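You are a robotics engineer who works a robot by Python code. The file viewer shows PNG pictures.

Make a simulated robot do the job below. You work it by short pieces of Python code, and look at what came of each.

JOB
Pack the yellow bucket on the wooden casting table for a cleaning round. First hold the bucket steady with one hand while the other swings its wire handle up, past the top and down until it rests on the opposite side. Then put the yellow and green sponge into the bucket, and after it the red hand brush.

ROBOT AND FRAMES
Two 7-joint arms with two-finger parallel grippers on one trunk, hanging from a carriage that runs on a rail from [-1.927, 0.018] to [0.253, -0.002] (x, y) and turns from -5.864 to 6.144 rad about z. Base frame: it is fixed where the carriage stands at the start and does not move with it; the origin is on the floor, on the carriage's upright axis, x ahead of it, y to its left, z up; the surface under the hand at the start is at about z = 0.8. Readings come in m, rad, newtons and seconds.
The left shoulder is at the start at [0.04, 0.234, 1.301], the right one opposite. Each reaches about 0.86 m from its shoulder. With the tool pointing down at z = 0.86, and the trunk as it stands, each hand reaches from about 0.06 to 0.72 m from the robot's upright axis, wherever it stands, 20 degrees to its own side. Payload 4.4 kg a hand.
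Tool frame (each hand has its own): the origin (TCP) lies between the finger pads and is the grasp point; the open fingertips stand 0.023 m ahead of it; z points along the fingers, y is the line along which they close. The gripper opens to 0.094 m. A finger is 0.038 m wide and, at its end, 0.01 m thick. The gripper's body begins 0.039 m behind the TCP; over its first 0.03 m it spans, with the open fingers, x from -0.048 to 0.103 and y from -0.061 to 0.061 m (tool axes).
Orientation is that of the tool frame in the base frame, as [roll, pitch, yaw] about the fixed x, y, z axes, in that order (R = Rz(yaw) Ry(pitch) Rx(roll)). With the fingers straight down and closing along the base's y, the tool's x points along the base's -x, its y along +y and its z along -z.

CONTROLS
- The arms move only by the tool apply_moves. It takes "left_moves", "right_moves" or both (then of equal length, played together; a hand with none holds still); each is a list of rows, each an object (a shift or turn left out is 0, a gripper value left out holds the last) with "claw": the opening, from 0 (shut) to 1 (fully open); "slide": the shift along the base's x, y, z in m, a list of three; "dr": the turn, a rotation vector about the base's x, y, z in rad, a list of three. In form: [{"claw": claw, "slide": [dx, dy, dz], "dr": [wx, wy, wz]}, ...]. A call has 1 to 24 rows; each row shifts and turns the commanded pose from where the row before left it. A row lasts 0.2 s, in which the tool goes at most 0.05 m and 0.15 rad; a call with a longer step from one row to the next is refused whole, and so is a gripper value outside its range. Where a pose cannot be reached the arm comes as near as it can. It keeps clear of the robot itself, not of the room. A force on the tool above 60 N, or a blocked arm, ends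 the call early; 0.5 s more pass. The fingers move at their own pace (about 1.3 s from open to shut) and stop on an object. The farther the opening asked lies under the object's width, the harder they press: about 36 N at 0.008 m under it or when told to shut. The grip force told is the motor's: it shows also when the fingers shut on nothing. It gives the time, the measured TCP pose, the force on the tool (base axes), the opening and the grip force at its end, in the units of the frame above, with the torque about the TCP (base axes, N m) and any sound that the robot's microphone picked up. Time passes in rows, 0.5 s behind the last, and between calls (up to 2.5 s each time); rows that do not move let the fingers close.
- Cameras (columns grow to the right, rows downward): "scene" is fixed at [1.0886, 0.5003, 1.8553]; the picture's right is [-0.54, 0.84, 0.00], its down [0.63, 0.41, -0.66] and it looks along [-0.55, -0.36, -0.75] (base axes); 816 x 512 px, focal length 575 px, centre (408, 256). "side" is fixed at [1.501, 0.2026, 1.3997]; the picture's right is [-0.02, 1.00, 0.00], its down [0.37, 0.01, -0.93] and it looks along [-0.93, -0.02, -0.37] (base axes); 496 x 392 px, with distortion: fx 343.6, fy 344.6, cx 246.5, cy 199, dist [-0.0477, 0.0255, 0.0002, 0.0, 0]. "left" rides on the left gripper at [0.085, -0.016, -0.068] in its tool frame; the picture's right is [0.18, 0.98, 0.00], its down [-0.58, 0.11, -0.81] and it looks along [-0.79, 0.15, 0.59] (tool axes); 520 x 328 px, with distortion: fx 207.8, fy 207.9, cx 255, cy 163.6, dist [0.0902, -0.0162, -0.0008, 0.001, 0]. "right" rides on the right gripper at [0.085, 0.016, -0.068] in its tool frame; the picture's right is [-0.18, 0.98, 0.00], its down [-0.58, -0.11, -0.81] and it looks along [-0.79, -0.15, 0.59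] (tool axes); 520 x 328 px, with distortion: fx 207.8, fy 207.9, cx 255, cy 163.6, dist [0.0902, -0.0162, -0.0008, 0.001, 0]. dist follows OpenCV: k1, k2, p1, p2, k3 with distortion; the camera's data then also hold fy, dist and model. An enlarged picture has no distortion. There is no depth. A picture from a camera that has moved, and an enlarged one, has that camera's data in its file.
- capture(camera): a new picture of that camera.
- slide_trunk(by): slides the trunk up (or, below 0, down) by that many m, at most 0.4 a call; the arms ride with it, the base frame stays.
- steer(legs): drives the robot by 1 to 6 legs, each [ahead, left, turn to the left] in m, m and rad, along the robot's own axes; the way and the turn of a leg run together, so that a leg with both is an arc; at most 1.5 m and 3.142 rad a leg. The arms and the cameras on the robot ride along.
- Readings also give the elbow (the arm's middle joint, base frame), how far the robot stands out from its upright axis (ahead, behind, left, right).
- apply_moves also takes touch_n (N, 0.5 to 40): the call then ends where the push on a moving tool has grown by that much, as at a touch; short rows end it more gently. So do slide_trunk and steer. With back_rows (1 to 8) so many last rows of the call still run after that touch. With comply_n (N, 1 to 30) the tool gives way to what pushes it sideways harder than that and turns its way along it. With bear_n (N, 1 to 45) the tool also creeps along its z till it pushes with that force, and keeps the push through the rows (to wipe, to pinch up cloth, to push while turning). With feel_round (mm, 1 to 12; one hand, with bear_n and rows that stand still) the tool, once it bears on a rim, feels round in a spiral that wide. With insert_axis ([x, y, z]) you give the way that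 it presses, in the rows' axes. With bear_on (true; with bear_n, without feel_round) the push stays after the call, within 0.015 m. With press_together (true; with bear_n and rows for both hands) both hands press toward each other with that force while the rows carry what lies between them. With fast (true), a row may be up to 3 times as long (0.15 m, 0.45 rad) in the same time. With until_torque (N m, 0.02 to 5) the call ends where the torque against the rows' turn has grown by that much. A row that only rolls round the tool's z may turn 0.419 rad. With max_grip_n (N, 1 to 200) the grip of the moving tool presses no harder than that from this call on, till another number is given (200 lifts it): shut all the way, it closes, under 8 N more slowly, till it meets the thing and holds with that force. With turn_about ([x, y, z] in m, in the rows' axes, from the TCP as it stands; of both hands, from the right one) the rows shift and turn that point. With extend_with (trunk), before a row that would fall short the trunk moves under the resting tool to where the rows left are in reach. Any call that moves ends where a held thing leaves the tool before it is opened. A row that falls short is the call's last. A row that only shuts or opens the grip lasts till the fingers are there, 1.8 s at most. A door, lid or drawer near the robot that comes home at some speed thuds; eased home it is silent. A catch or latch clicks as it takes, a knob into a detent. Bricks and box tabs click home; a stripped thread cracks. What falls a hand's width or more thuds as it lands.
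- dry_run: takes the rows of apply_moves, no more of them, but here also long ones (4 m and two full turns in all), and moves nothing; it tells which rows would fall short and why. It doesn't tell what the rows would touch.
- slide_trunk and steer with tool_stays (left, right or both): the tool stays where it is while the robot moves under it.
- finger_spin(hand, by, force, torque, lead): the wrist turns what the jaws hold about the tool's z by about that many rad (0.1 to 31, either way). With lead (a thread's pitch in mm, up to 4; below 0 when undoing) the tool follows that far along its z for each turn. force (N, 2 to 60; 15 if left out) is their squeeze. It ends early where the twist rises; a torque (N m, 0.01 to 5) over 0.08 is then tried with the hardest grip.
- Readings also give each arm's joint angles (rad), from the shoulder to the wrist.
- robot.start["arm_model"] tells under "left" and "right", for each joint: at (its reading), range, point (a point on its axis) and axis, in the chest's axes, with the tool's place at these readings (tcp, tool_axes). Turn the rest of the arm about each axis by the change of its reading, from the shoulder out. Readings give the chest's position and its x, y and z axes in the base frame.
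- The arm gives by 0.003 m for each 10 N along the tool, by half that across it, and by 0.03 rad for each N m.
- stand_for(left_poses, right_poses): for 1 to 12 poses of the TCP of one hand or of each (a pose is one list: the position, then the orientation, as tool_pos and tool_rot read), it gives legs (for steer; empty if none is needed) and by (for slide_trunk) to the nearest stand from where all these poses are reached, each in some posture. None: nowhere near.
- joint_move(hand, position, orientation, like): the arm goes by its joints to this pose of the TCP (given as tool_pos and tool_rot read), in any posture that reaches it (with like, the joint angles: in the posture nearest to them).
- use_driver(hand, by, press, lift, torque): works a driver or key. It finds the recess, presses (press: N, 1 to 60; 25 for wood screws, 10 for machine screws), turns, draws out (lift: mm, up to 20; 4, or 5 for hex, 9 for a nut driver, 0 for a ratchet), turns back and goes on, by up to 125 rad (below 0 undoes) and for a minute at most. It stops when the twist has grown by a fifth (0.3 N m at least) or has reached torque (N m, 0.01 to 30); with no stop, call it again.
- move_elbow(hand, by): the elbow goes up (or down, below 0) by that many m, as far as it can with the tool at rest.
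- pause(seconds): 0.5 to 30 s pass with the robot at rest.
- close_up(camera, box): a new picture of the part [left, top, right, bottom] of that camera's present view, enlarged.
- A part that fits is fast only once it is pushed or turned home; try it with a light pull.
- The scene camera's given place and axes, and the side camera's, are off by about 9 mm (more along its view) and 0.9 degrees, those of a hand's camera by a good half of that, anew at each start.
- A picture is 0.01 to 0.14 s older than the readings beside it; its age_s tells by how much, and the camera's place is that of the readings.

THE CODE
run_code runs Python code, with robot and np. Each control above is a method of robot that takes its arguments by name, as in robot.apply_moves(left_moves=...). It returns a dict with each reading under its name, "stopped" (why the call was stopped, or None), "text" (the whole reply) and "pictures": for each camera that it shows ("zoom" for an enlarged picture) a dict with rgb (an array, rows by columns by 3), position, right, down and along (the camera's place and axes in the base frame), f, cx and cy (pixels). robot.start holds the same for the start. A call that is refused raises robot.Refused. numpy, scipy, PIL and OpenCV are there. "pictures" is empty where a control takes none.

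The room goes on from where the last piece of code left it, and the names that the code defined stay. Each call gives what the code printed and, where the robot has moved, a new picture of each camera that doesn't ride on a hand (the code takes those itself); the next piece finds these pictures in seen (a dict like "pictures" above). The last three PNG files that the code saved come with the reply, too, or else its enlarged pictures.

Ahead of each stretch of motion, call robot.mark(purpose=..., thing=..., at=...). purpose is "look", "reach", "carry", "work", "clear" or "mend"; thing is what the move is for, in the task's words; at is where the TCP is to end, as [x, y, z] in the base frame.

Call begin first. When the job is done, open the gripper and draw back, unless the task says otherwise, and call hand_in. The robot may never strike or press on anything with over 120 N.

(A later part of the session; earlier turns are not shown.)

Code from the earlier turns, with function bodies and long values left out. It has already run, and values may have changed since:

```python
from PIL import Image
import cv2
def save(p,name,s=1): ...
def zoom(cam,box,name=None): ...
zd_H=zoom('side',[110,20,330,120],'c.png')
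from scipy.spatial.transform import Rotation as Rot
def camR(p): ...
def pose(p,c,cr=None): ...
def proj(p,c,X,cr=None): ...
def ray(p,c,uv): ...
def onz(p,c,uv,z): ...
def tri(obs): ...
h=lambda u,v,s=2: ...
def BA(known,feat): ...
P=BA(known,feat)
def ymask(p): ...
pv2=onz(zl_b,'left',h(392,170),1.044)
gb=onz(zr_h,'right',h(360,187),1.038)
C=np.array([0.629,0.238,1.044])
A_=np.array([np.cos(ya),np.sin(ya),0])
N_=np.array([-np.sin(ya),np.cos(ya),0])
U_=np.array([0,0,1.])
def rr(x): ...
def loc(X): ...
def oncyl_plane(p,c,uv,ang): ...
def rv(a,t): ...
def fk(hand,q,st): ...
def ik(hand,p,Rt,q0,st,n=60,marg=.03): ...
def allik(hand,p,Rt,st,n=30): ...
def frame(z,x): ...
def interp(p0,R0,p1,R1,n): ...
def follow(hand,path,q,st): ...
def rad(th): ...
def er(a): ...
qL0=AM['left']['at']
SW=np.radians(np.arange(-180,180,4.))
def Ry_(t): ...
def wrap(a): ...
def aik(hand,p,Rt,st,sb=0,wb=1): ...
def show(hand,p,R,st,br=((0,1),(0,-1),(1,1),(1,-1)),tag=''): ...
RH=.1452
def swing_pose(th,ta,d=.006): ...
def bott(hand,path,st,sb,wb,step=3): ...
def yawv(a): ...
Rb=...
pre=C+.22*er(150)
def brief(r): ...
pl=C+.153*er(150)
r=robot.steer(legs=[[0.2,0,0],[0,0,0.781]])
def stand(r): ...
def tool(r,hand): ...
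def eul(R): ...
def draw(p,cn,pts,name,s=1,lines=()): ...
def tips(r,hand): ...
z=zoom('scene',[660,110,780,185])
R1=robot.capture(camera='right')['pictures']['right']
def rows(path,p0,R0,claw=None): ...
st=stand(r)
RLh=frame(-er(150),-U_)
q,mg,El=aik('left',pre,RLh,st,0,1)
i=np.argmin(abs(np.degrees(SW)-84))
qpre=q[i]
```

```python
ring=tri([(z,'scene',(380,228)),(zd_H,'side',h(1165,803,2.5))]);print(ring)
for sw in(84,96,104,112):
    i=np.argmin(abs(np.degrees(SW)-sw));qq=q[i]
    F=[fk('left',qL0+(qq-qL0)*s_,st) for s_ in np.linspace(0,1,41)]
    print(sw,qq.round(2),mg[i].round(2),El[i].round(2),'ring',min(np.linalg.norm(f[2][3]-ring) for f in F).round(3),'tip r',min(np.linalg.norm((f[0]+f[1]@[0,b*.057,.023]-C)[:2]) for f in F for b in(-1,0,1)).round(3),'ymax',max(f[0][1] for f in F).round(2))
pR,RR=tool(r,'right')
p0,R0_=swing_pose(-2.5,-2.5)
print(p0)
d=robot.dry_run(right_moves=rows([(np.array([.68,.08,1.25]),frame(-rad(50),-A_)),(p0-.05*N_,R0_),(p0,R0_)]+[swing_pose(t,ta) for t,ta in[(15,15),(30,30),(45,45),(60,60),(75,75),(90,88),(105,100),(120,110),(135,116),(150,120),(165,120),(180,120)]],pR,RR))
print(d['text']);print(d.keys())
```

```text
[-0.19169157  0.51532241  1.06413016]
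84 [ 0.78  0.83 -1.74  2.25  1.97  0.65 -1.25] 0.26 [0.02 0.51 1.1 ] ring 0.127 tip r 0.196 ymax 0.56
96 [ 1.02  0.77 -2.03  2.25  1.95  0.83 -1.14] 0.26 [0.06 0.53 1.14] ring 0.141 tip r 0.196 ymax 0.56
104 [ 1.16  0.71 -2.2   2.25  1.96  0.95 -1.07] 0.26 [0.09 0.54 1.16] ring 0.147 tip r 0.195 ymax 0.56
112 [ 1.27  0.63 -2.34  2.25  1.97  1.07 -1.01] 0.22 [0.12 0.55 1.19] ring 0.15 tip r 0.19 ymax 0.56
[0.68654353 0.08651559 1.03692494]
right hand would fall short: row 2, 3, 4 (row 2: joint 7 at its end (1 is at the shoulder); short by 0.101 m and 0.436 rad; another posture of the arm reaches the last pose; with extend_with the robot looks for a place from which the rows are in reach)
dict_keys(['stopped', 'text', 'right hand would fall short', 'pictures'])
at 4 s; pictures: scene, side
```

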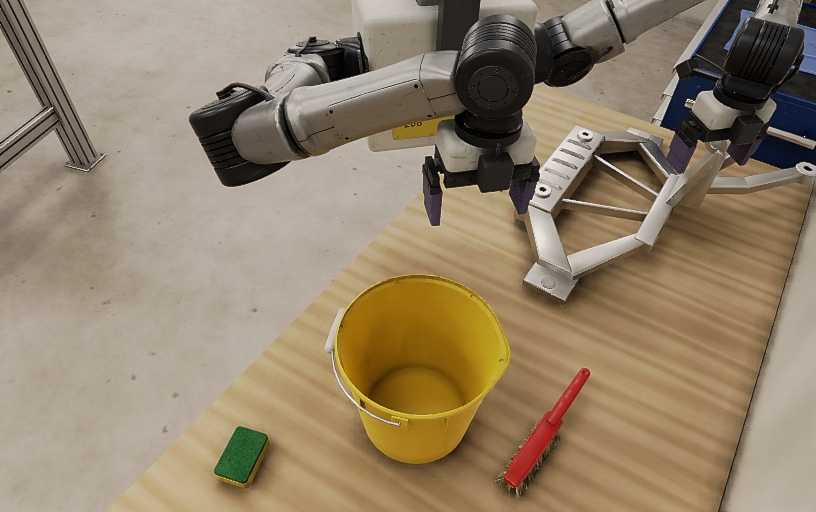

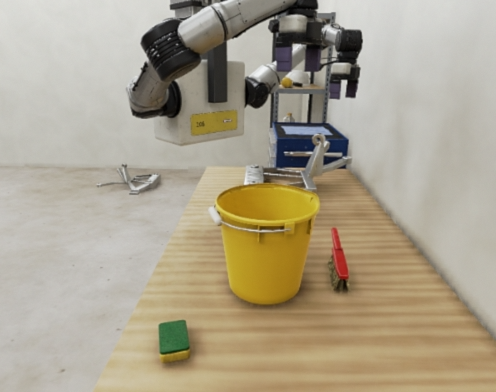

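```python
for t,ta in[(-2.5,-2.5),(15,15),(30,30),(60,60),(90,88),(120,110),(150,120),(180,120)]:
    q_,mg_,El_=aik('right',*swing_pose(t,ta),st,0,1)
    print(t,ta)
    for sw in(20,36,52,68,84,100,116):
        i=np.argmin(abs(np.degrees(SW)-sw));print('   ',sw,q_[i].round(2),mg_[i].round(2),El_[i].round(2))
```

```text
-2.5 -2.5
    20 [-0.09  0.26  0.38  1.94 -1.29  1.4  -2.78] 0.23 [ 0.47 -0.22  0.94]
    36 [-0.16  0.47  0.22  1.94 -1.13  1.17 -2.86] 0.14 [ 0.5  -0.28  0.97]
    52 [-0.19  0.68  0.06  1.94 -0.93  0.96 -3.01] -0.01 [ 0.55 -0.32  1.01]
    68 [-0.19  0.89 -0.12  1.94 -0.64  0.79  3.05] -0.05 [ 0.59 -0.35  1.06]
    84 [-0.09  1.1  -0.38  1.94 -0.26  0.68  2.72] 0.28 [ 0.64 -0.36  1.12]
    100 [ 0.25  1.28 -0.88  1.94  0.18  0.67  2.33] 0.57 [ 0.68 -0.35  1.18]
    116 [ 1.07  1.33 -1.84  1.94  0.58  0.76  1.98] 0.57 [ 0.72 -0.32  1.24]
15 15
    20 [ 0.01  0.34  0.37  2.13 -1.55  1.52 -2.43] 0.38 [ 0.51 -0.21  0.95]
    36 [-0.07  0.56  0.24  2.13 -1.44  1.26 -2.45] 0.38 [ 0.55 -0.28  0.99]
    52 [-0.12  0.78  0.12  2.13 -1.31  1.01 -2.51] 0.38 [ 0.58 -0.33  1.04]
    68 [-0.13  1.01 -0.04  2.13 -1.13  0.76 -2.62] 0.38 [ 0.62 -0.36  1.1 ]
    84 [-0.05  1.23 -0.27  2.13 -0.83  0.55 -2.86] 0.14 [ 0.66 -0.37  1.17]
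    100 [ 0.51  1.43 -0.99  2.13 -0.3   0.41  2.95] 0.06 [ 0.69 -0.36  1.24]
    116 [ 1.92  1.37 -2.54  2.13  0.41  0.42  2.3 ] 0.03 [ 0.72 -0.33  1.31]
30 30
    20 [ 0.17  0.41  0.28  2.24 -1.72  1.7  -2.16] 0.28 [ 0.57 -0.19  0.97]
    36 [ 0.12  0.64  0.16  2.24 -1.63  1.43 -2.14] 0.28 [ 0.6  -0.25  1.01]
    52 [ 0.09  0.87  0.03  2.24 -1.54  1.17 -2.13] 0.28 [ 0.64 -0.3   1.06]
    68 [ 0.11  1.11 -0.15  2.24 -1.44  0.91 -2.16] 0.28 [ 0.67 -0.34  1.13]
    84 [ 0.33  1.33 -0.51  2.24 -1.29  0.65 -2.24] 0.28 [ 0.69 -0.35  1.21]
    100 [ 1.56  1.43 -1.88  2.24 -1.01  0.4  -2.45] 0.28 [ 0.71 -0.34  1.29]
    116 [ 2.34  1.26 -2.79  2.24 -0.27  0.24 -3.14] -0.23 [ 0.72 -0.31  1.37]
60 60
    20 [ 0.64  0.37 -0.08  2.22 -1.95  2.2  -1.78] -0.2 [ 0.65 -0.07  1.04]
    36 [ 0.68  0.6  -0.26  2.22 -1.81  1.95 -1.69] 0.06 [ 0.7  -0.13  1.08]
    52 [ 0.79  0.82 -0.49  2.22 -1.71  1.69 -1.64] 0.29 [ 0.73 -0.17  1.13]
    68 [ 1.03  1.01 -0.83  2.22 -1.62  1.43 -1.61] 0.29 [ 0.75 -0.21  1.21]
    84 [ 1.45  1.12 -1.35  2.22 -1.52  1.17 -1.61] 0.29 [ 0.76 -0.23  1.29]
    100 [ 1.97  1.09 -1.97  2.22 -1.41  0.91 -1.65] 0.29 [ 0.75 -0.23  1.37]
    116 [ 2.33  0.95 -2.44  2.22 -1.26  0.65 -1.73] 0.13 [ 0.73 -0.21  1.45]
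90 88
    20 [ 0.89  0.1  -0.36  1.96 -2.3   2.63 -1.78] -0.62 [0.63 0.06 1.09]
    36 [ 0.99  0.3  -0.56  1.96 -1.98  2.42 -1.55] -0.41 [0.69 0.02 1.12]
    52 [ 1.14  0.47 -0.79  1.96 -1.78  2.19 -1.45] -0.18 [ 0.73 -0.01  1.18]
    68 [ 1.34  0.6  -1.07  1.96 -1.63  1.95 -1.41] 0.06 [ 0.75 -0.04  1.24]
    84 [ 1.59  0.67 -1.4   1.96 -1.49  1.7  -1.42] 0.31 [ 0.76 -0.06  1.31]
    100 [ 1.87  0.67 -1.75  1.96 -1.36  1.46 -1.45] 0.55 [ 0.75 -0.07  1.39]
    116 [ 2.12  0.59 -2.07  1.96 -1.21  1.22 -1.52] 0.49 [ 0.73 -0.07  1.46]
120 110
    20 [ 0.96 -0.12 -0.51  1.59 -2.87  2.75 -2.12] -0.74 [0.58 0.13 1.11]
    36 [ 1.06  0.03 -0.72  1.59 -2.31  2.64 -1.7 ] -0.63 [0.63 0.11 1.14]
    52 [ 1.2   0.16 -0.94  1.59 -1.96  2.46 -1.5 ] -0.45 [0.67 0.09 1.18]
    68 [ 1.37  0.25 -1.18  1.59 -1.72  2.25 -1.42] -0.24 [0.7  0.08 1.24]
    84 [ 1.55  0.3  -1.44  1.59 -1.53  2.04 -1.41] -0.03 [0.71 0.07 1.3 ]
    100 [ 1.75  0.3  -1.71  1.59 -1.36  1.83 -1.44] 0.18 [0.71 0.06 1.36]
    116 [ 1.93  0.25 -1.97  1.59 -1.19  1.63 -1.5 ] 0.38 [0.69 0.07 1.42]
150 120
    20 [ 0.95 -0.23 -0.59  1.28 -3.09  2.63 -2.22] -0.62 [0.54 0.15 1.11]
    36 [ 1.05 -0.11 -0.8   1.28 -2.59  2.58 -1.88] -0.57 [0.58 0.14 1.14]
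    52 [ 1.18 -0.02 -1.03  1.28 -2.19  2.45 -1.66] -0.45 [0.62 0.14 1.17]
    68 [ 1.32  0.05 -1.26  1.28 -1.89  2.3  -1.55] -0.29 [0.64 0.13 1.22]
    84 [ 1.47  0.08 -1.5   1.28 -1.65  2.12 -1.5 ] -0.11 [0.66 0.13 1.27]
    100 [ 1.63  0.07 -1.75  1.28 -1.44  1.94 -1.51] 0.06 [0.66 0.13 1.32]
    116 [ 1.78  0.02 -1.99  1.28 -1.23  1.77 -1.55] 0.24 [0.64 0.14 1.37]
180 120
    20 [ 0.89 -0.25 -0.63  1.15 -3.07  2.45 -2.15] -0.44 [0.52 0.15 1.09]
    36 [ 0.99 -0.14 -0.86  1.15 -2.66  2.41 -1.92] -0.4 [0.56 0.14 1.12]
    52 [ 1.1  -0.06 -1.09  1.15 -2.3   2.31 -1.74] -0.3 [0.6  0.14 1.15]
    68 [ 1.24 -0.01 -1.32  1.15 -2.01  2.17 -1.62] -0.17 [0.62 0.14 1.19]
    84 [ 1.38  0.01 -1.56  1.15 -1.75  2.02 -1.57] -0.01 [0.63 0.14 1.23]
    100 [ 1.52 -0.01 -1.8   1.15 -1.52  1.86 -1.56] 0.15 [0.63 0.15 1.27]
    116 [ 1.65 -0.06 -2.04  1.15 -1.29  1.7  -1.58] 0.31 [0.62 0.16 1.32]
at 4 s; pictures: none, as the robot has not moved
```

```python
i=np.argmin(abs(np.degrees(SW)-104));qpre=q[i]
robot.mark(purpose='reach',thing='yellow bucket',at=pl.tolist())
r=robot.joint_move(hand='left',position=pre.tolist(),orientation=eul(RLh),like=qpre.tolist());brief(r)
L2=robot.capture(camera='left')['pictures']['left']
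rib=[C+.1375*er(149.7)+U_*(zz-1.044) for zz in(1.006,1.05)]
draw(L2,'left',rib+tips(r,'left')+[pv2],'a.png',2)
```

```text
Traceback (most recent call last):
  File "code20", line 4, in <module>
    r=robot.joint_move(hand='left',position=pre.tolist(),orientation=eul(RLh),like=qpre.tolist());brief(r)
Refused: it found no way there; nothing moved
at 4 s; pictures: scene, side
```

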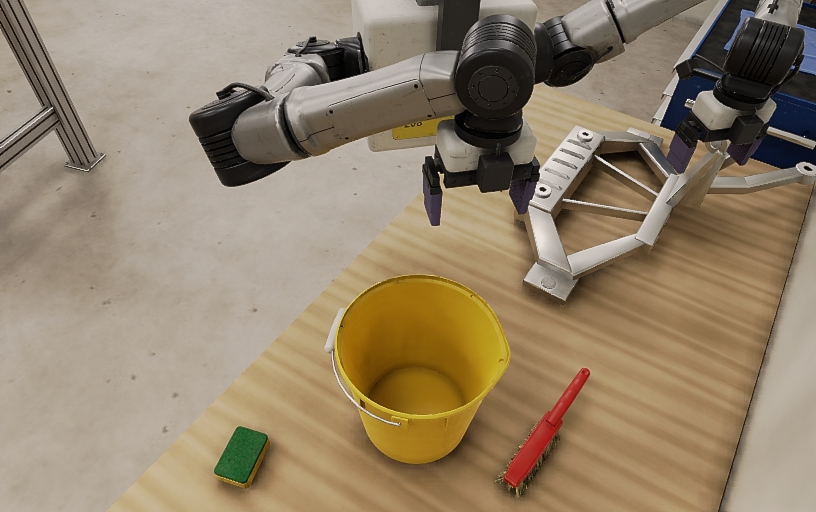

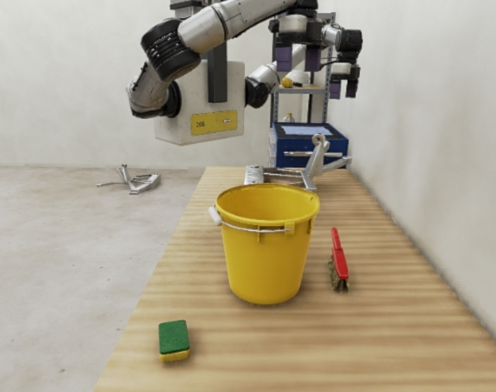

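```python
pL,RL=tool(r,'left')
def jpath(hand,qa,qb,st):
    F=[fk(hand,qa+(qb-qa)*s_,st) for s_ in np.linspace(0,1,41)]
    X=np.array([f[0] for f in F]);u=X[-1]-X[0];Lx=np.linalg.norm(u);u/=Lx
    t=np.clip((X-X[0])@u,0,Lx);dev=np.linalg.norm(X-X[0]-t[:,None]*u,axis=1).max()
    return dict(dev=round(dev,3),sink=round(min(X[0,2],X[-1,2])-X[:,2].min(),3),len=round(np.linalg.norm(np.diff(X,axis=0),axis=1).sum(),3),ring=round(min(np.linalg.norm(f[2][3]-ring) for f in F),3))
print(jpath('left',qL0,qpre,st), eul(RLh), np.abs(Rot.from_euler('xyz',eul(RLh)).as_matrix()-RLh).max())
for xx in(-1,1):
  for via in(None,np.array([.3,.5,1.15]),np.array([.3,.55,1.25]),np.array([.42,.4,1.2])):
    Rt=frame(-er(150),xx*U_)
    path=interp(pL,RL,pre,Rt,2)
    if via is not None: path[0]=(via,path[0][1])
    print(xx,via,robot.dry_run(left_moves=rows(path+[(pl,Rt)],pL,RL))['text'])
```

```text
{'dev': np.float64(0.157), 'sink': np.float64(0.0), 'len': np.float64(0.587), 'ring': np.float64(0.147)} [0.16057029118347824, 1.5707963267948966, 0.0] 2.220446049250313e-16
-1 None left hand would fall short: row 1, 2, 3 (row 1: joint 4 at its end (1 is at the shoulder); short by 0.075 m and 0.314 rad; another posture of the arm reaches the last pose; with extend_with the robot looks for a place from which the rows are in reach)
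-1 [0.3  0.5  1.15] left hand would fall short: row 2, 3 (row 2: joint 1, 2, 4 at its end (1 is at the shoulder); short by 0.13 m and 0.401 rad; another posture of the arm reaches the last pose; with extend_with the robot looks for a place from which the rows are in reach)
-1 [0.3  0.55 1.25] left hand would fall short: row 2, 3 (row 2: joint 1, 2, 4 at its end (1 is at the shoulder); short by 0.129 m and 0.297 rad; another posture of the arm reaches the last pose; with extend_with the robot looks for a place from which the rows are in reach)
-1 [0.42 0.4  1.2 ] left hand would fall short: row 2, 3 (row 2: joint 1, 2, 4 at its end (1 is at the shoulder); short by 0.125 m and 0.506 rad; another posture of the arm reaches the last pose; with extend_with the robot looks for a place from which the rows are in reach)
1 None left hand would fall short: row 2, 3 (row 2: joint 1, 5 at its end (1 is at the shoulder); short by 0.159 m and 0.925 rad; another posture of the arm reaches the last pose; with extend_with the robot looks for a place from which the rows are in reach)
1 [0.3  0.5  1.15] left hand would fall short: row 2, 3 (row 2: joint 1, 5 at its end (1 is at the shoulder); short by 0.216 m and 0.925 rad; another posture of the arm reaches the last pose; with extend_with the robot looks for a place from which the rows are in reach)
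1 [0.3  0.55 1.25] left hand would fall short: row 2, 3 (row 2: joint 1, 5 at its end (1 is at the shoulder); short by 0.243 m and 0.803 rad; another posture of the arm reaches the last pose; with extend_with the robot looks for a place from which the rows are in reach)
1 [0.42 0.4  1.2 ] left hand would fall short: row 2, 3 (row 2: joint 1, 5 at its end (1 is at the shoulder); short by 0.176 m and 0.96 rad; another posture of the arm reaches the last pose; with extend_with the robot looks for a place from which the rows are in reach)
at 4 s; pictures: scene, side
```

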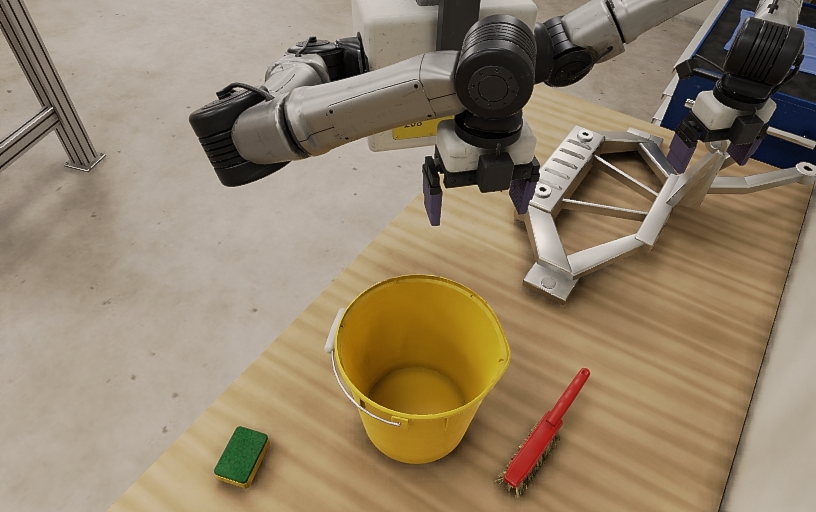

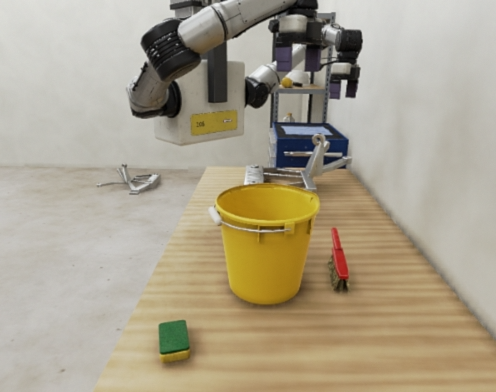

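```python
cands=[]
for pp,pit,yw,sw in[((.40,.30,1.05),0,-9,100),((.41,.35,1.09),10,-5,100),((.42,.42,1.13),20,0,100),((.40,.50,1.17),35,10,100)]:
    pp=np.array(pp);Rt=frame(yawv(yw)*np.cos(np.radians(pit))-U_*np.sin(np.radians(pit)),-U_)
    q_,mg_,El_=aik('left',pp,Rt,st,0,1);i=np.argmin(abs(np.degrees(SW)-sw))
    print(pp,q_[i].round(2),mg_[i].round(2),El_[i].round(2),jpath('left',qL0,q_[i],st));cands.append((pp,Rt,q_[i],mg_[i]))
for pp,Rt,qq,m_ in cands:
    if m_<.05: continue
    try:
        r=robot.joint_move(hand='left',position=pp.tolist(),orientation=eul(Rt),like=qq.tolist());brief(r);break
    except robot.Refused as e: print(pp,e)
```

```text
[0.4  0.3  1.05] [ 1.11  0.88 -2.02  2.33  1.99  0.77 -1.11] 0.18 [0.03 0.54 1.17] {'dev': np.float64(0.141), 'sink': np.float64(0.0), 'len': np.float64(0.521), 'ring': np.float64(0.154)}
[0.41 0.35 1.09] [ 1.27  0.98 -1.94  2.4   2.49  0.65 -1.36] 0.11 [0.01 0.56 1.22] {'dev': np.float64(0.095), 'sink': np.float64(0.0), 'len': np.float64(0.419), 'ring': np.float64(0.177)}
[0.42 0.42 1.13] [ 1.49  1.06 -1.9   2.36  3.09  0.54 -1.67] -0.23 [-0.01  0.56  1.27] {'dev': np.float64(0.053), 'sink': np.float64(0.0), 'len': np.float64(0.338), 'ring': np.float64(0.201)}
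[0.4  0.5  1.17] [ 1.78  1.13 -1.95  2.27 -2.38  0.62 -2.17] 0.24 [-0.04  0.55  1.33] {'dev': np.float64(0.202), 'sink': np.float64(0.0), 'len': np.float64(0.595), 'ring': np.float64(0.223)}
stopped : None
time_s : 8.3
left_tool_pos : [0.401, 0.2993, 1.0499]
left_tool_rot : [1.907, 1.57, 1.749]
left_wrist_force : [0.6, 0.4, 0.0]
left_wrist_torque : [0.0, 0.01, -0.01]
left_width : 0.094
left_grip_force : 0.0
left_joint angles : [1.073, 0.892, -1.983, 2.334, 1.991, 0.745, -1.126]
left_elbow : [0.0214, 0.5406, 1.1675]
right_tool_pos : [0.6247, 0.3023, 1.4117]
right_tool_rot : [3.141, -0.001, -2.351]
right_wrist_force : [-0.7, 0.8, 0.4]
right_wrist_torque : [0.04, -0.01, 0.02]
right_width : 0.094
right_grip_force : 0.1
right_joint angles : [1.906, 0.379, -1.276, 1.447, -1.286, 2.011, -1.962]
right_elbow : [0.7123, 0.0222, 1.427]
trunk travel left (down, up) : [-0.438, 0.332]
robot x, y, heading : [0.202, -0.0043, 0.796]
chest position : [0.2008, -0.0012, 1.3009]
[]
at 8 s; pictures: scene, side
```

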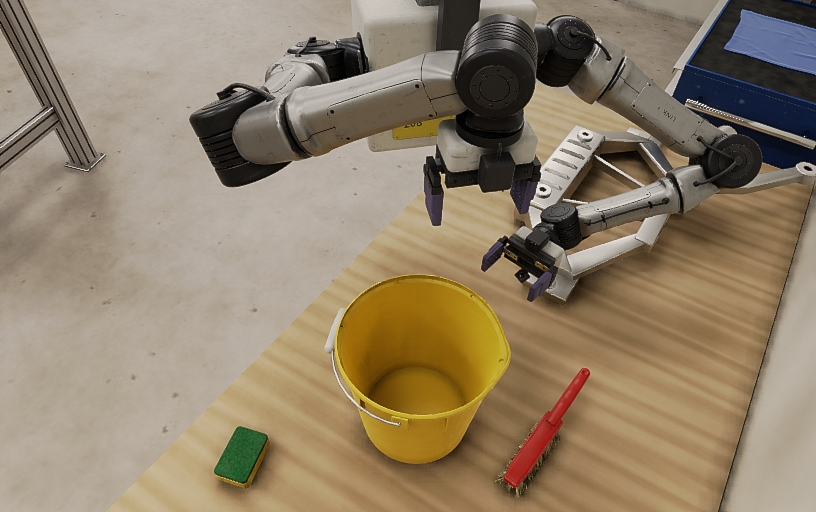

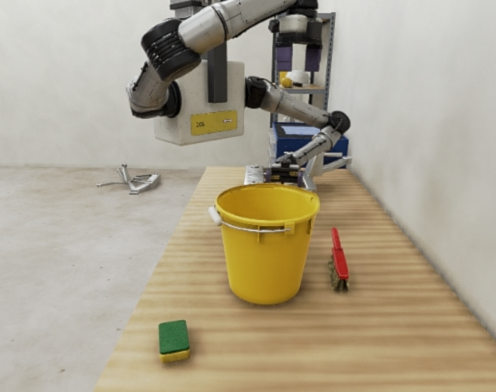

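```python
st=stand(r)
L2=robot.capture(camera='left')['pictures']['left']
rib=[C+.1375*er(149.7)+U_*(zz-1.044) for zz in(1.006,1.05)]
draw(L2,'left',rib+tips(r,'left')+[pv2],'a.png',2)
def swing2(th,ta,d=.006,yw=0,a0=0):
    y=np.radians(yw);S=C+RH*rad(th)+a0*A_
    zt=-rad(ta)*np.cos(y)-A_*np.sin(y)
    return S-(.023-d)*zt,frame(zt,-A_)
pR,RR=tool(r,'right')
for yw in(-20,-10,0,10,20):
    a0=.14*np.sin(np.radians(yw))
    p0,R0_=swing2(-2.5,-2.5,.006,yw,a0)
    q_,mg_,El_=aik('right',p0,R0_,st,0,1)
    print(yw,[(sw,q_[np.argmin(abs(np.degrees(SW)-sw))][4:].round(2).tolist()) for sw in(20,36,52,68)])
    for via,ta in[((.68,.08,1.25),50),((.72,.05,1.12),60),((.66,.15,1.25),0),((.66,.2,1.33),20)]:
        d=robot.dry_run(right_moves=rows([(np.array(via),swing2(0,ta,yw=yw)[1]),(p0-.05*R0_[:,2],R0_),(p0,R0_)]+[swing2(t,ta,.006,yw,a0) for t,ta in[(15,15),(30,30),(45,45),(60,60),(75,75),(90,88),(105,100),(120,110),(135,116),(150,120),(165,120),(180,120)]],pR,RR))
        print('   ',via,ta,d['text'][:150])
```

```text
-20 [(20, [-1.48, 1.07, -2.73]), (36, [-1.36, 0.81, -2.78]), (52, [-1.17, 0.56, -2.91]), (68, [-0.77, 0.34, 3.03])]
    (0.68, 0.08, 1.25) 50 right hand would fall short: row 2, 5, 6, 7, 8, 9, 10, 11, 12, 13, 14, 15 (row 2: joint 4 at its end (1 is at the shoulder); short by 0.191 m and 0.76
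    (0.72, 0.05, 1.12) 60 right hand would fall short: row 2, 3, 4, 5, 6, 7, 8, 9, 10, 11, 12, 13, 14, 15 (row 2: joint 3, 5 at its end (1 is at the shoulder); short by 0.051 m
    (0.66, 0.15, 1.25) 0 right hand would fall short: row 5, 6, 7, 8, 9, 10, 11, 12, 13 (row 5: joint 4 at its end (1 is at the shoulder); short by 0.021 m and 0.122 rad; anot
    (0.66, 0.2, 1.33) 20 right hand would fall short: row 5, 6, 7, 8, 9, 10, 11, 12, 13 (row 5: joint 4 at its end (1 is at the shoulder); short by 0.021 m and 0.14 rad; anoth
-10 [(20, [-1.38, 1.24, -2.75]), (36, [-1.24, 0.99, -2.82]), (52, [-1.03, 0.76, -2.96]), (68, [-0.71, 0.56, 3.05])]
    (0.68, 0.08, 1.25) 50 right hand would fall short: row 2, 3, 4, 5 (row 2: joint 3, 7 at its end (1 is at the shoulder); short by 0.085 m and 0.349 rad; another posture of t
    (0.72, 0.05, 1.12) 60 right hand would fall short: row 2, 3, 4, 5 (row 2: joint 7 at its end (1 is at the shoulder); short by 0.047 m and 0.506 rad; another posture of the 
    (0.66, 0.15, 1.25) 0 every row is in reach
    (0.66, 0.2, 1.33) 20 every row is in reach
0 [(20, [-1.3, 1.4, -2.77]), (36, [-1.13, 1.17, -2.86]), (52, [-0.93, 0.96, -3.01]), (68, [-0.65, 0.78, 3.05])]
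    (0.68, 0.08, 1.25) 50 right hand would fall short: row 2, 3, 4 (row 2: joint 7 at its end (1 is at the shoulder); short by 0.102 m and 0.436 rad; another posture of the arm
    (0.72, 0.05, 1.12) 60 right hand would fall short: row 2 (row 2: joint 7 at its end (1 is at the shoulder); short by 0.043 m and 0.541 rad; another posture of the arm reach
    (0.66, 0.15, 1.25) 0 every row is in reach
    (0.66, 0.2, 1.33) 20 every row is in reach
10 [(20, [-1.22, 1.56, -2.81]), (36, [-1.05, 1.35, -2.91]), (52, [-0.85, 1.16, -3.05]), (68, [-0.6, 1.01, 3.04])]
    (0.68, 0.08, 1.25) 50 right hand would fall short: row 2 (row 2: joint 7 at its end (1 is at the shoulder); short by 0.103 m and 0.436 rad; another posture of the arm reach
    (0.72, 0.05, 1.12) 60 right hand would fall short: row 2 (row 2: joint 7 at its end (1 is at the shoulder); short by 0.042 m and 0.524 rad; another posture of the arm reach
    (0.66, 0.15, 1.25) 0 every row is in reach
    (0.66, 0.2, 1.33) 20 every row is in reach
20 [(20, [-1.17, 1.72, -2.86]), (36, [-0.99, 1.54, -2.96]), (52, [-0.79, 1.37, -3.09]), (68, [-0.57, 1.24, 3.02])]
    (0.68, 0.08, 1.25) 50 every row is in reach
    (0.72, 0.05, 1.12) 60 every row is in reach
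    (0.66, 0.15, 1.25) 0 every row is in reach
    (0.66, 0.2, 1.33) 20 every row is in reach
at 8 s; pictures: scene, side, a.png
```

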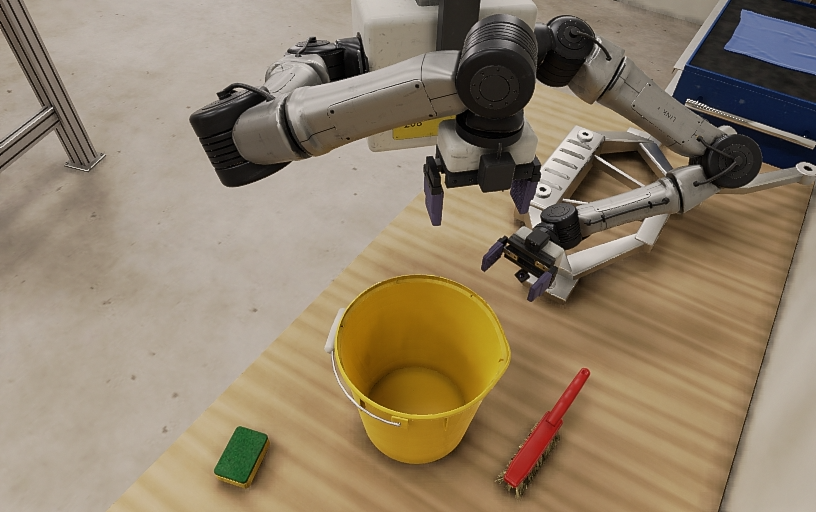

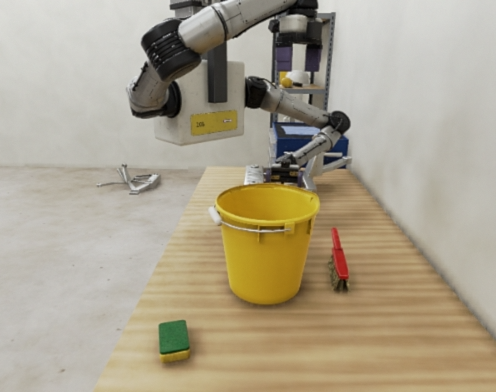

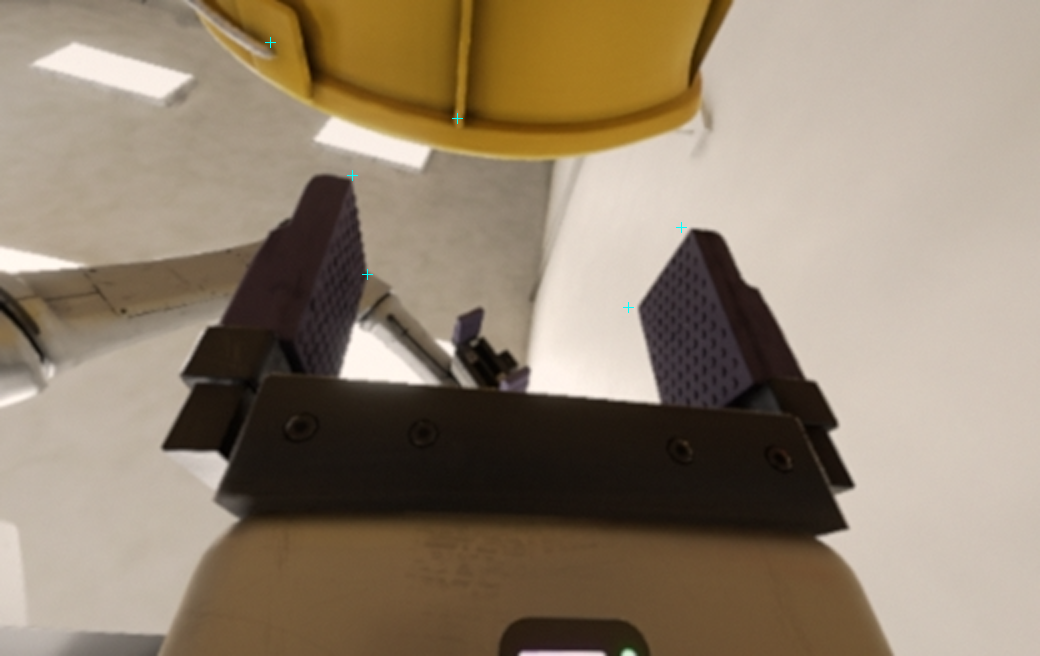

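```python
from scipy.interpolate import CubicSpline,PchipInterpolator
def bez(ps,s):
    ps=[np.array(p,float) for p in ps]
    while len(ps)>1: ps=[a+(b-a)*s for a,b in zip(ps,ps[1:])]
    return ps[0]
def slerp(Ra,Rb,s): return Rot.from_rotvec(Rot.from_matrix(Rb@Ra.T).as_rotvec()*s).as_matrix()@Ra
def ease(n,a=2,b=3):
    v=np.ones(n)
    for i in range(a): v[i]=min(v[i],(i+1)/(a+1))
    for i in range(b): v[-1-i]=min(v[-1-i],(i+1)/(b+1))
    return np.cumsum(v)/v.sum()
def mx(rs): return round(max(np.linalg.norm(x['slide']) for x in rs),4),round(max(np.linalg.norm(x['dr']) for x in rs),3)
YW,A0=10,.022
pR,RR=tool(r,'right');pL,RL=tool(r,'left')
pg,Rg=swing2(-2.5,-2.5,.007,YW,A0);ppre=pg-.03*Rg[:,2]
n=20;ss=ease(n);sr=np.r_[ease(13,1,2),np.ones(n-13)]
pathR=[(bez([pR,[.66,.2,1.33],[.72,.01,1.19],ppre],s),slerp(RR,Rg,t)) for s,t in zip(ss,sr)]
plpre=C+(.152+.023)*er(149.9);plpre[2]=1.013;RLh=frame(-er(149.9),-U_)
pathL=[(bez([pL,[.42,.275,1.015],plpre],s),slerp(RL,RLh,s)) for s in np.r_[ease(10),np.ones(n-10)]]
rR=rows(pathR,pR,RR,.42);rL=rows(pathL,pL,RL,.25)
print(mx(rR),mx(rL))
print([(np.linalg.norm((p+.023*R[:,2]-C)[:2]).round(3).item(),p[2].round(3).item()) for p,R in pathR])
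d=robot.dry_run(left_moves=rL,right_moves=rR);print(d['text'])
if d['text'].startswith('every row'):
    robot.mark(purpose='reach',thing='yellow bucket and its wire handle',at=pg.tolist())
    r=robot.apply_moves(left_moves=rL,right_moves=rR);brief(r)
    cmd={'left':pathL[-1],'right':pathR[-1]}
    L3=robot.capture(camera='left')['pictures']['left'];R3=robot.capture(camera='right')['pictures']['right']
    draw(L3,'left',rib+tips(r,'left')+[pv2],'a.png',2);draw(R3,'right',tips(r,'right')+[gb,P['gf']],'b.png',2)
```

```text
(np.float64(0.0299), np.float64(0.142)) (np.float64(0.0112), np.float64(0.001))
[(0.06, 1.407), (0.05, 1.397), (0.033, 1.381), (0.017, 1.365), (0.016, 1.347), (0.032, 1.328), (0.051, 1.309), (0.071, 1.288), (0.09, 1.267), (0.109, 1.245), (0.126, 1.223), (0.142, 1.199), (0.156, 1.176), (0.166, 1.151), (0.174, 1.126), (0.178, 1.101), (0.178, 1.075), (0.175, 1.055), (0.172, 1.042), (0.17, 1.036)]
every row is in reach
stopped : None
time_s : 13.5
left_tool_pos : [0.4543, 0.2664, 1.0125]
left_tool_rot : [1.75, 1.569, 1.594]
left_wrist_force : [-0.3, 0.0, -0.1]
left_wrist_torque : [-0.01, 0.0, 0.03]
left_width : 0.0236
left_grip_force : 0.0
left_joint angles : [1.004, 0.677, -1.948, 2.173, 2.046, 0.799, -1.178]
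left_elbow : [0.0916, 0.5229, 1.1262]
right_tool_pos : [0.7243, 0.0708, 1.0368]
right_tool_rot : [1.529, 0.007, -2.602]
right_wrist_force : [0.1, 0.6, 0.2]
right_wrist_torque : [-0.01, -0.02, -0.02]
right_width : 0.0392
right_grip_force : 0.1
right_joint angles : [-0.045, 0.583, 0.175, 1.745, -0.974, 1.363, -2.957]
right_elbow : [0.5578, -0.274, 0.99]
left joints allow a turn about the tool's z of : [2.094, -5.236]
right joints allow a turn about the tool's z of : [6.283, -0.175]
trunk travel left (down, up) : [-0.438, 0.332]
robot x, y, heading : [0.202, -0.0043, 0.796]
chest position : [0.2006, -0.0012, 1.3013]
[]
at 13 s; pictures: scene, side, a.png, b.png
```

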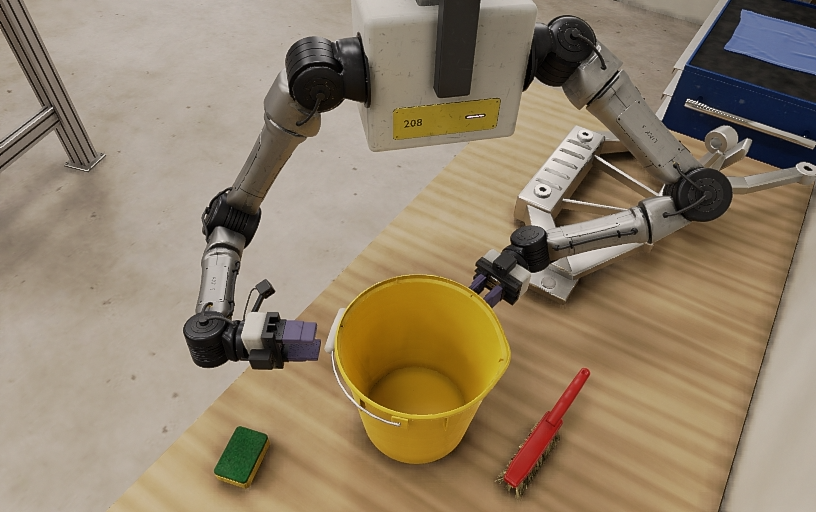

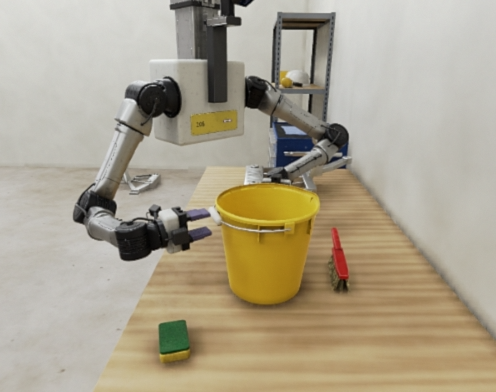

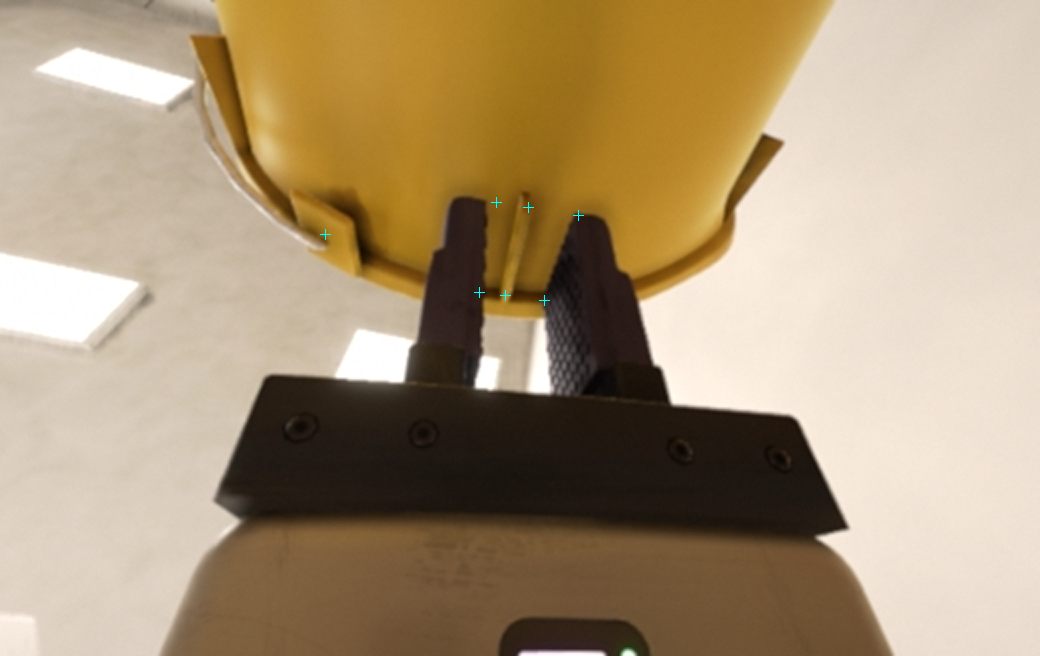

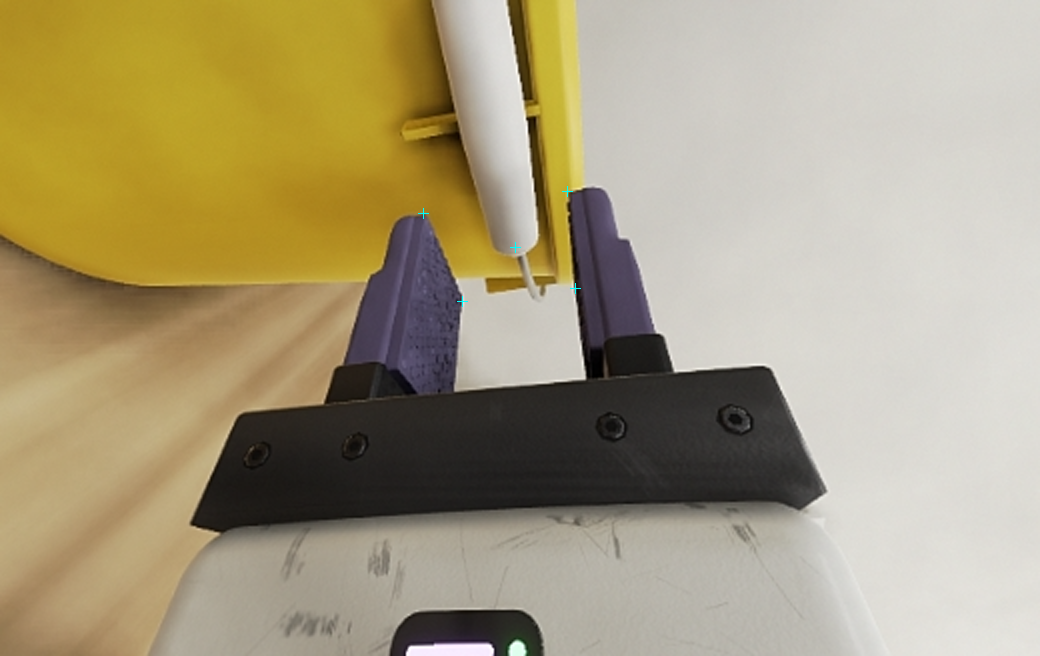

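```python
r3=r
zl3=zoom('left',[135,80,325,170]);save(zl3,'a.png',2)
zr3=zoom('right',[190,30,320,160]);save(zr3,'b.png',2.5)
zs3=zoom('scene',[270,295,370,375],'c.png')
zd3=zoom('side',[175,190,245,250]);
```

```text
at 13 s; pictures: a.png, b.png, c.png
```

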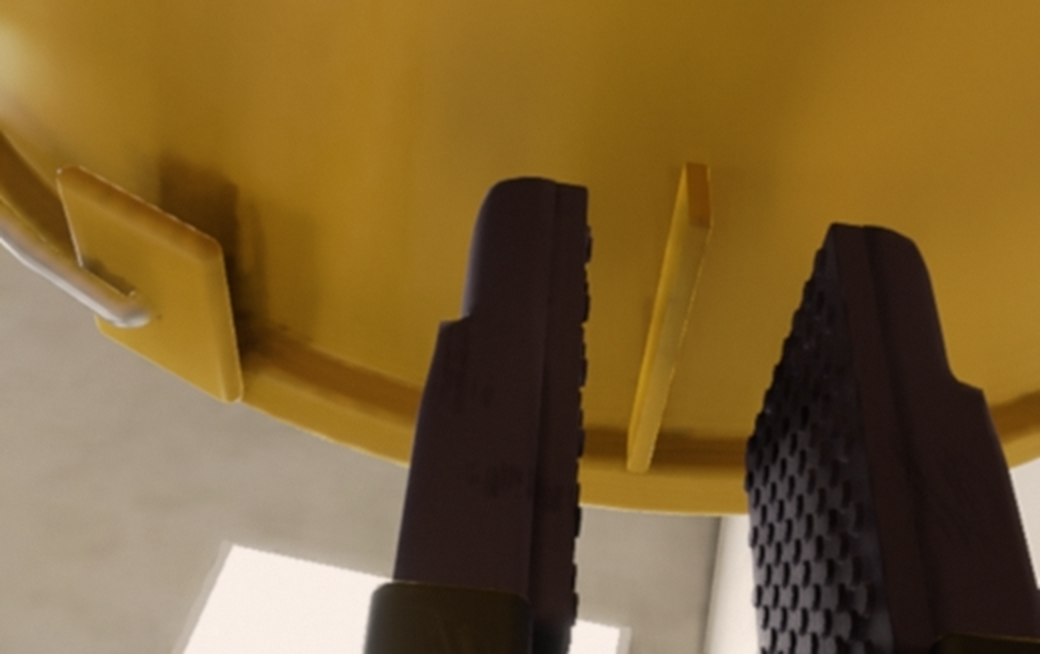

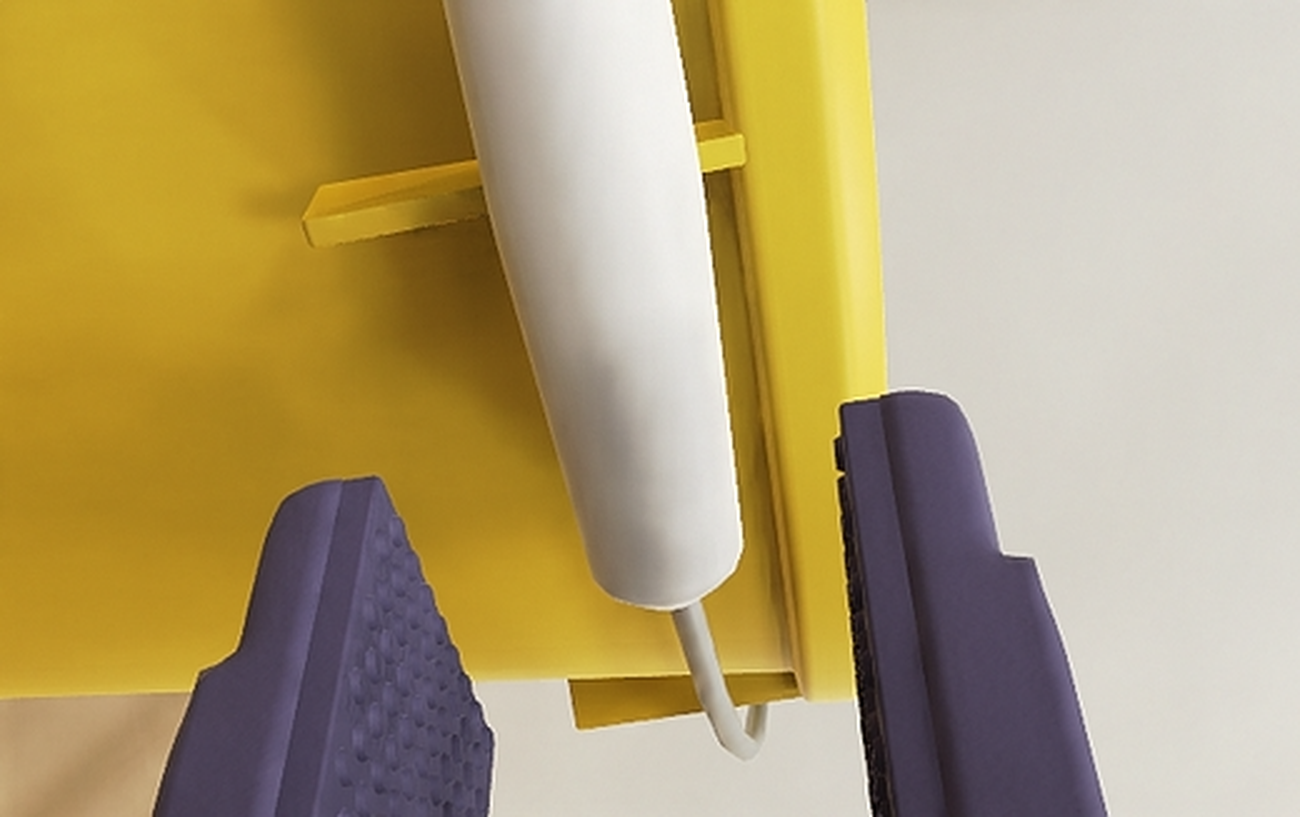

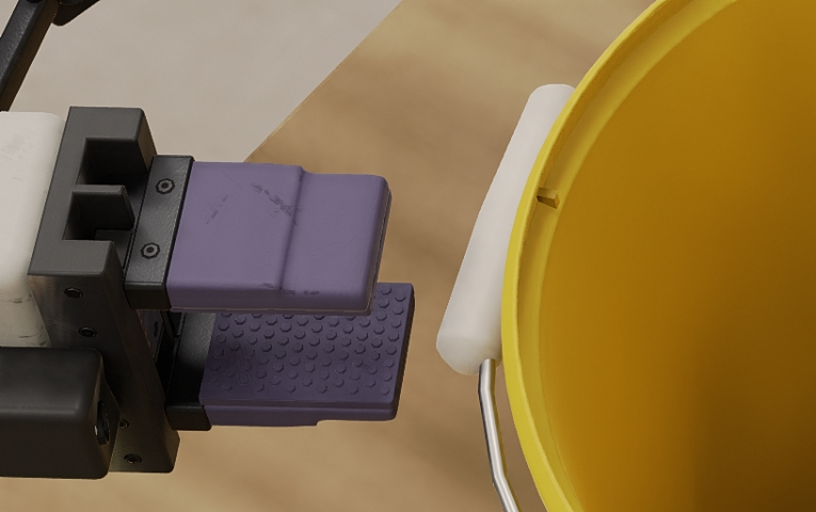

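```python
save(zd3,'a.png',2)
zs4=zoom('scene',[440,245,550,325],'b.png')
```

```text
at 13 s; pictures: a.png, b.png
```

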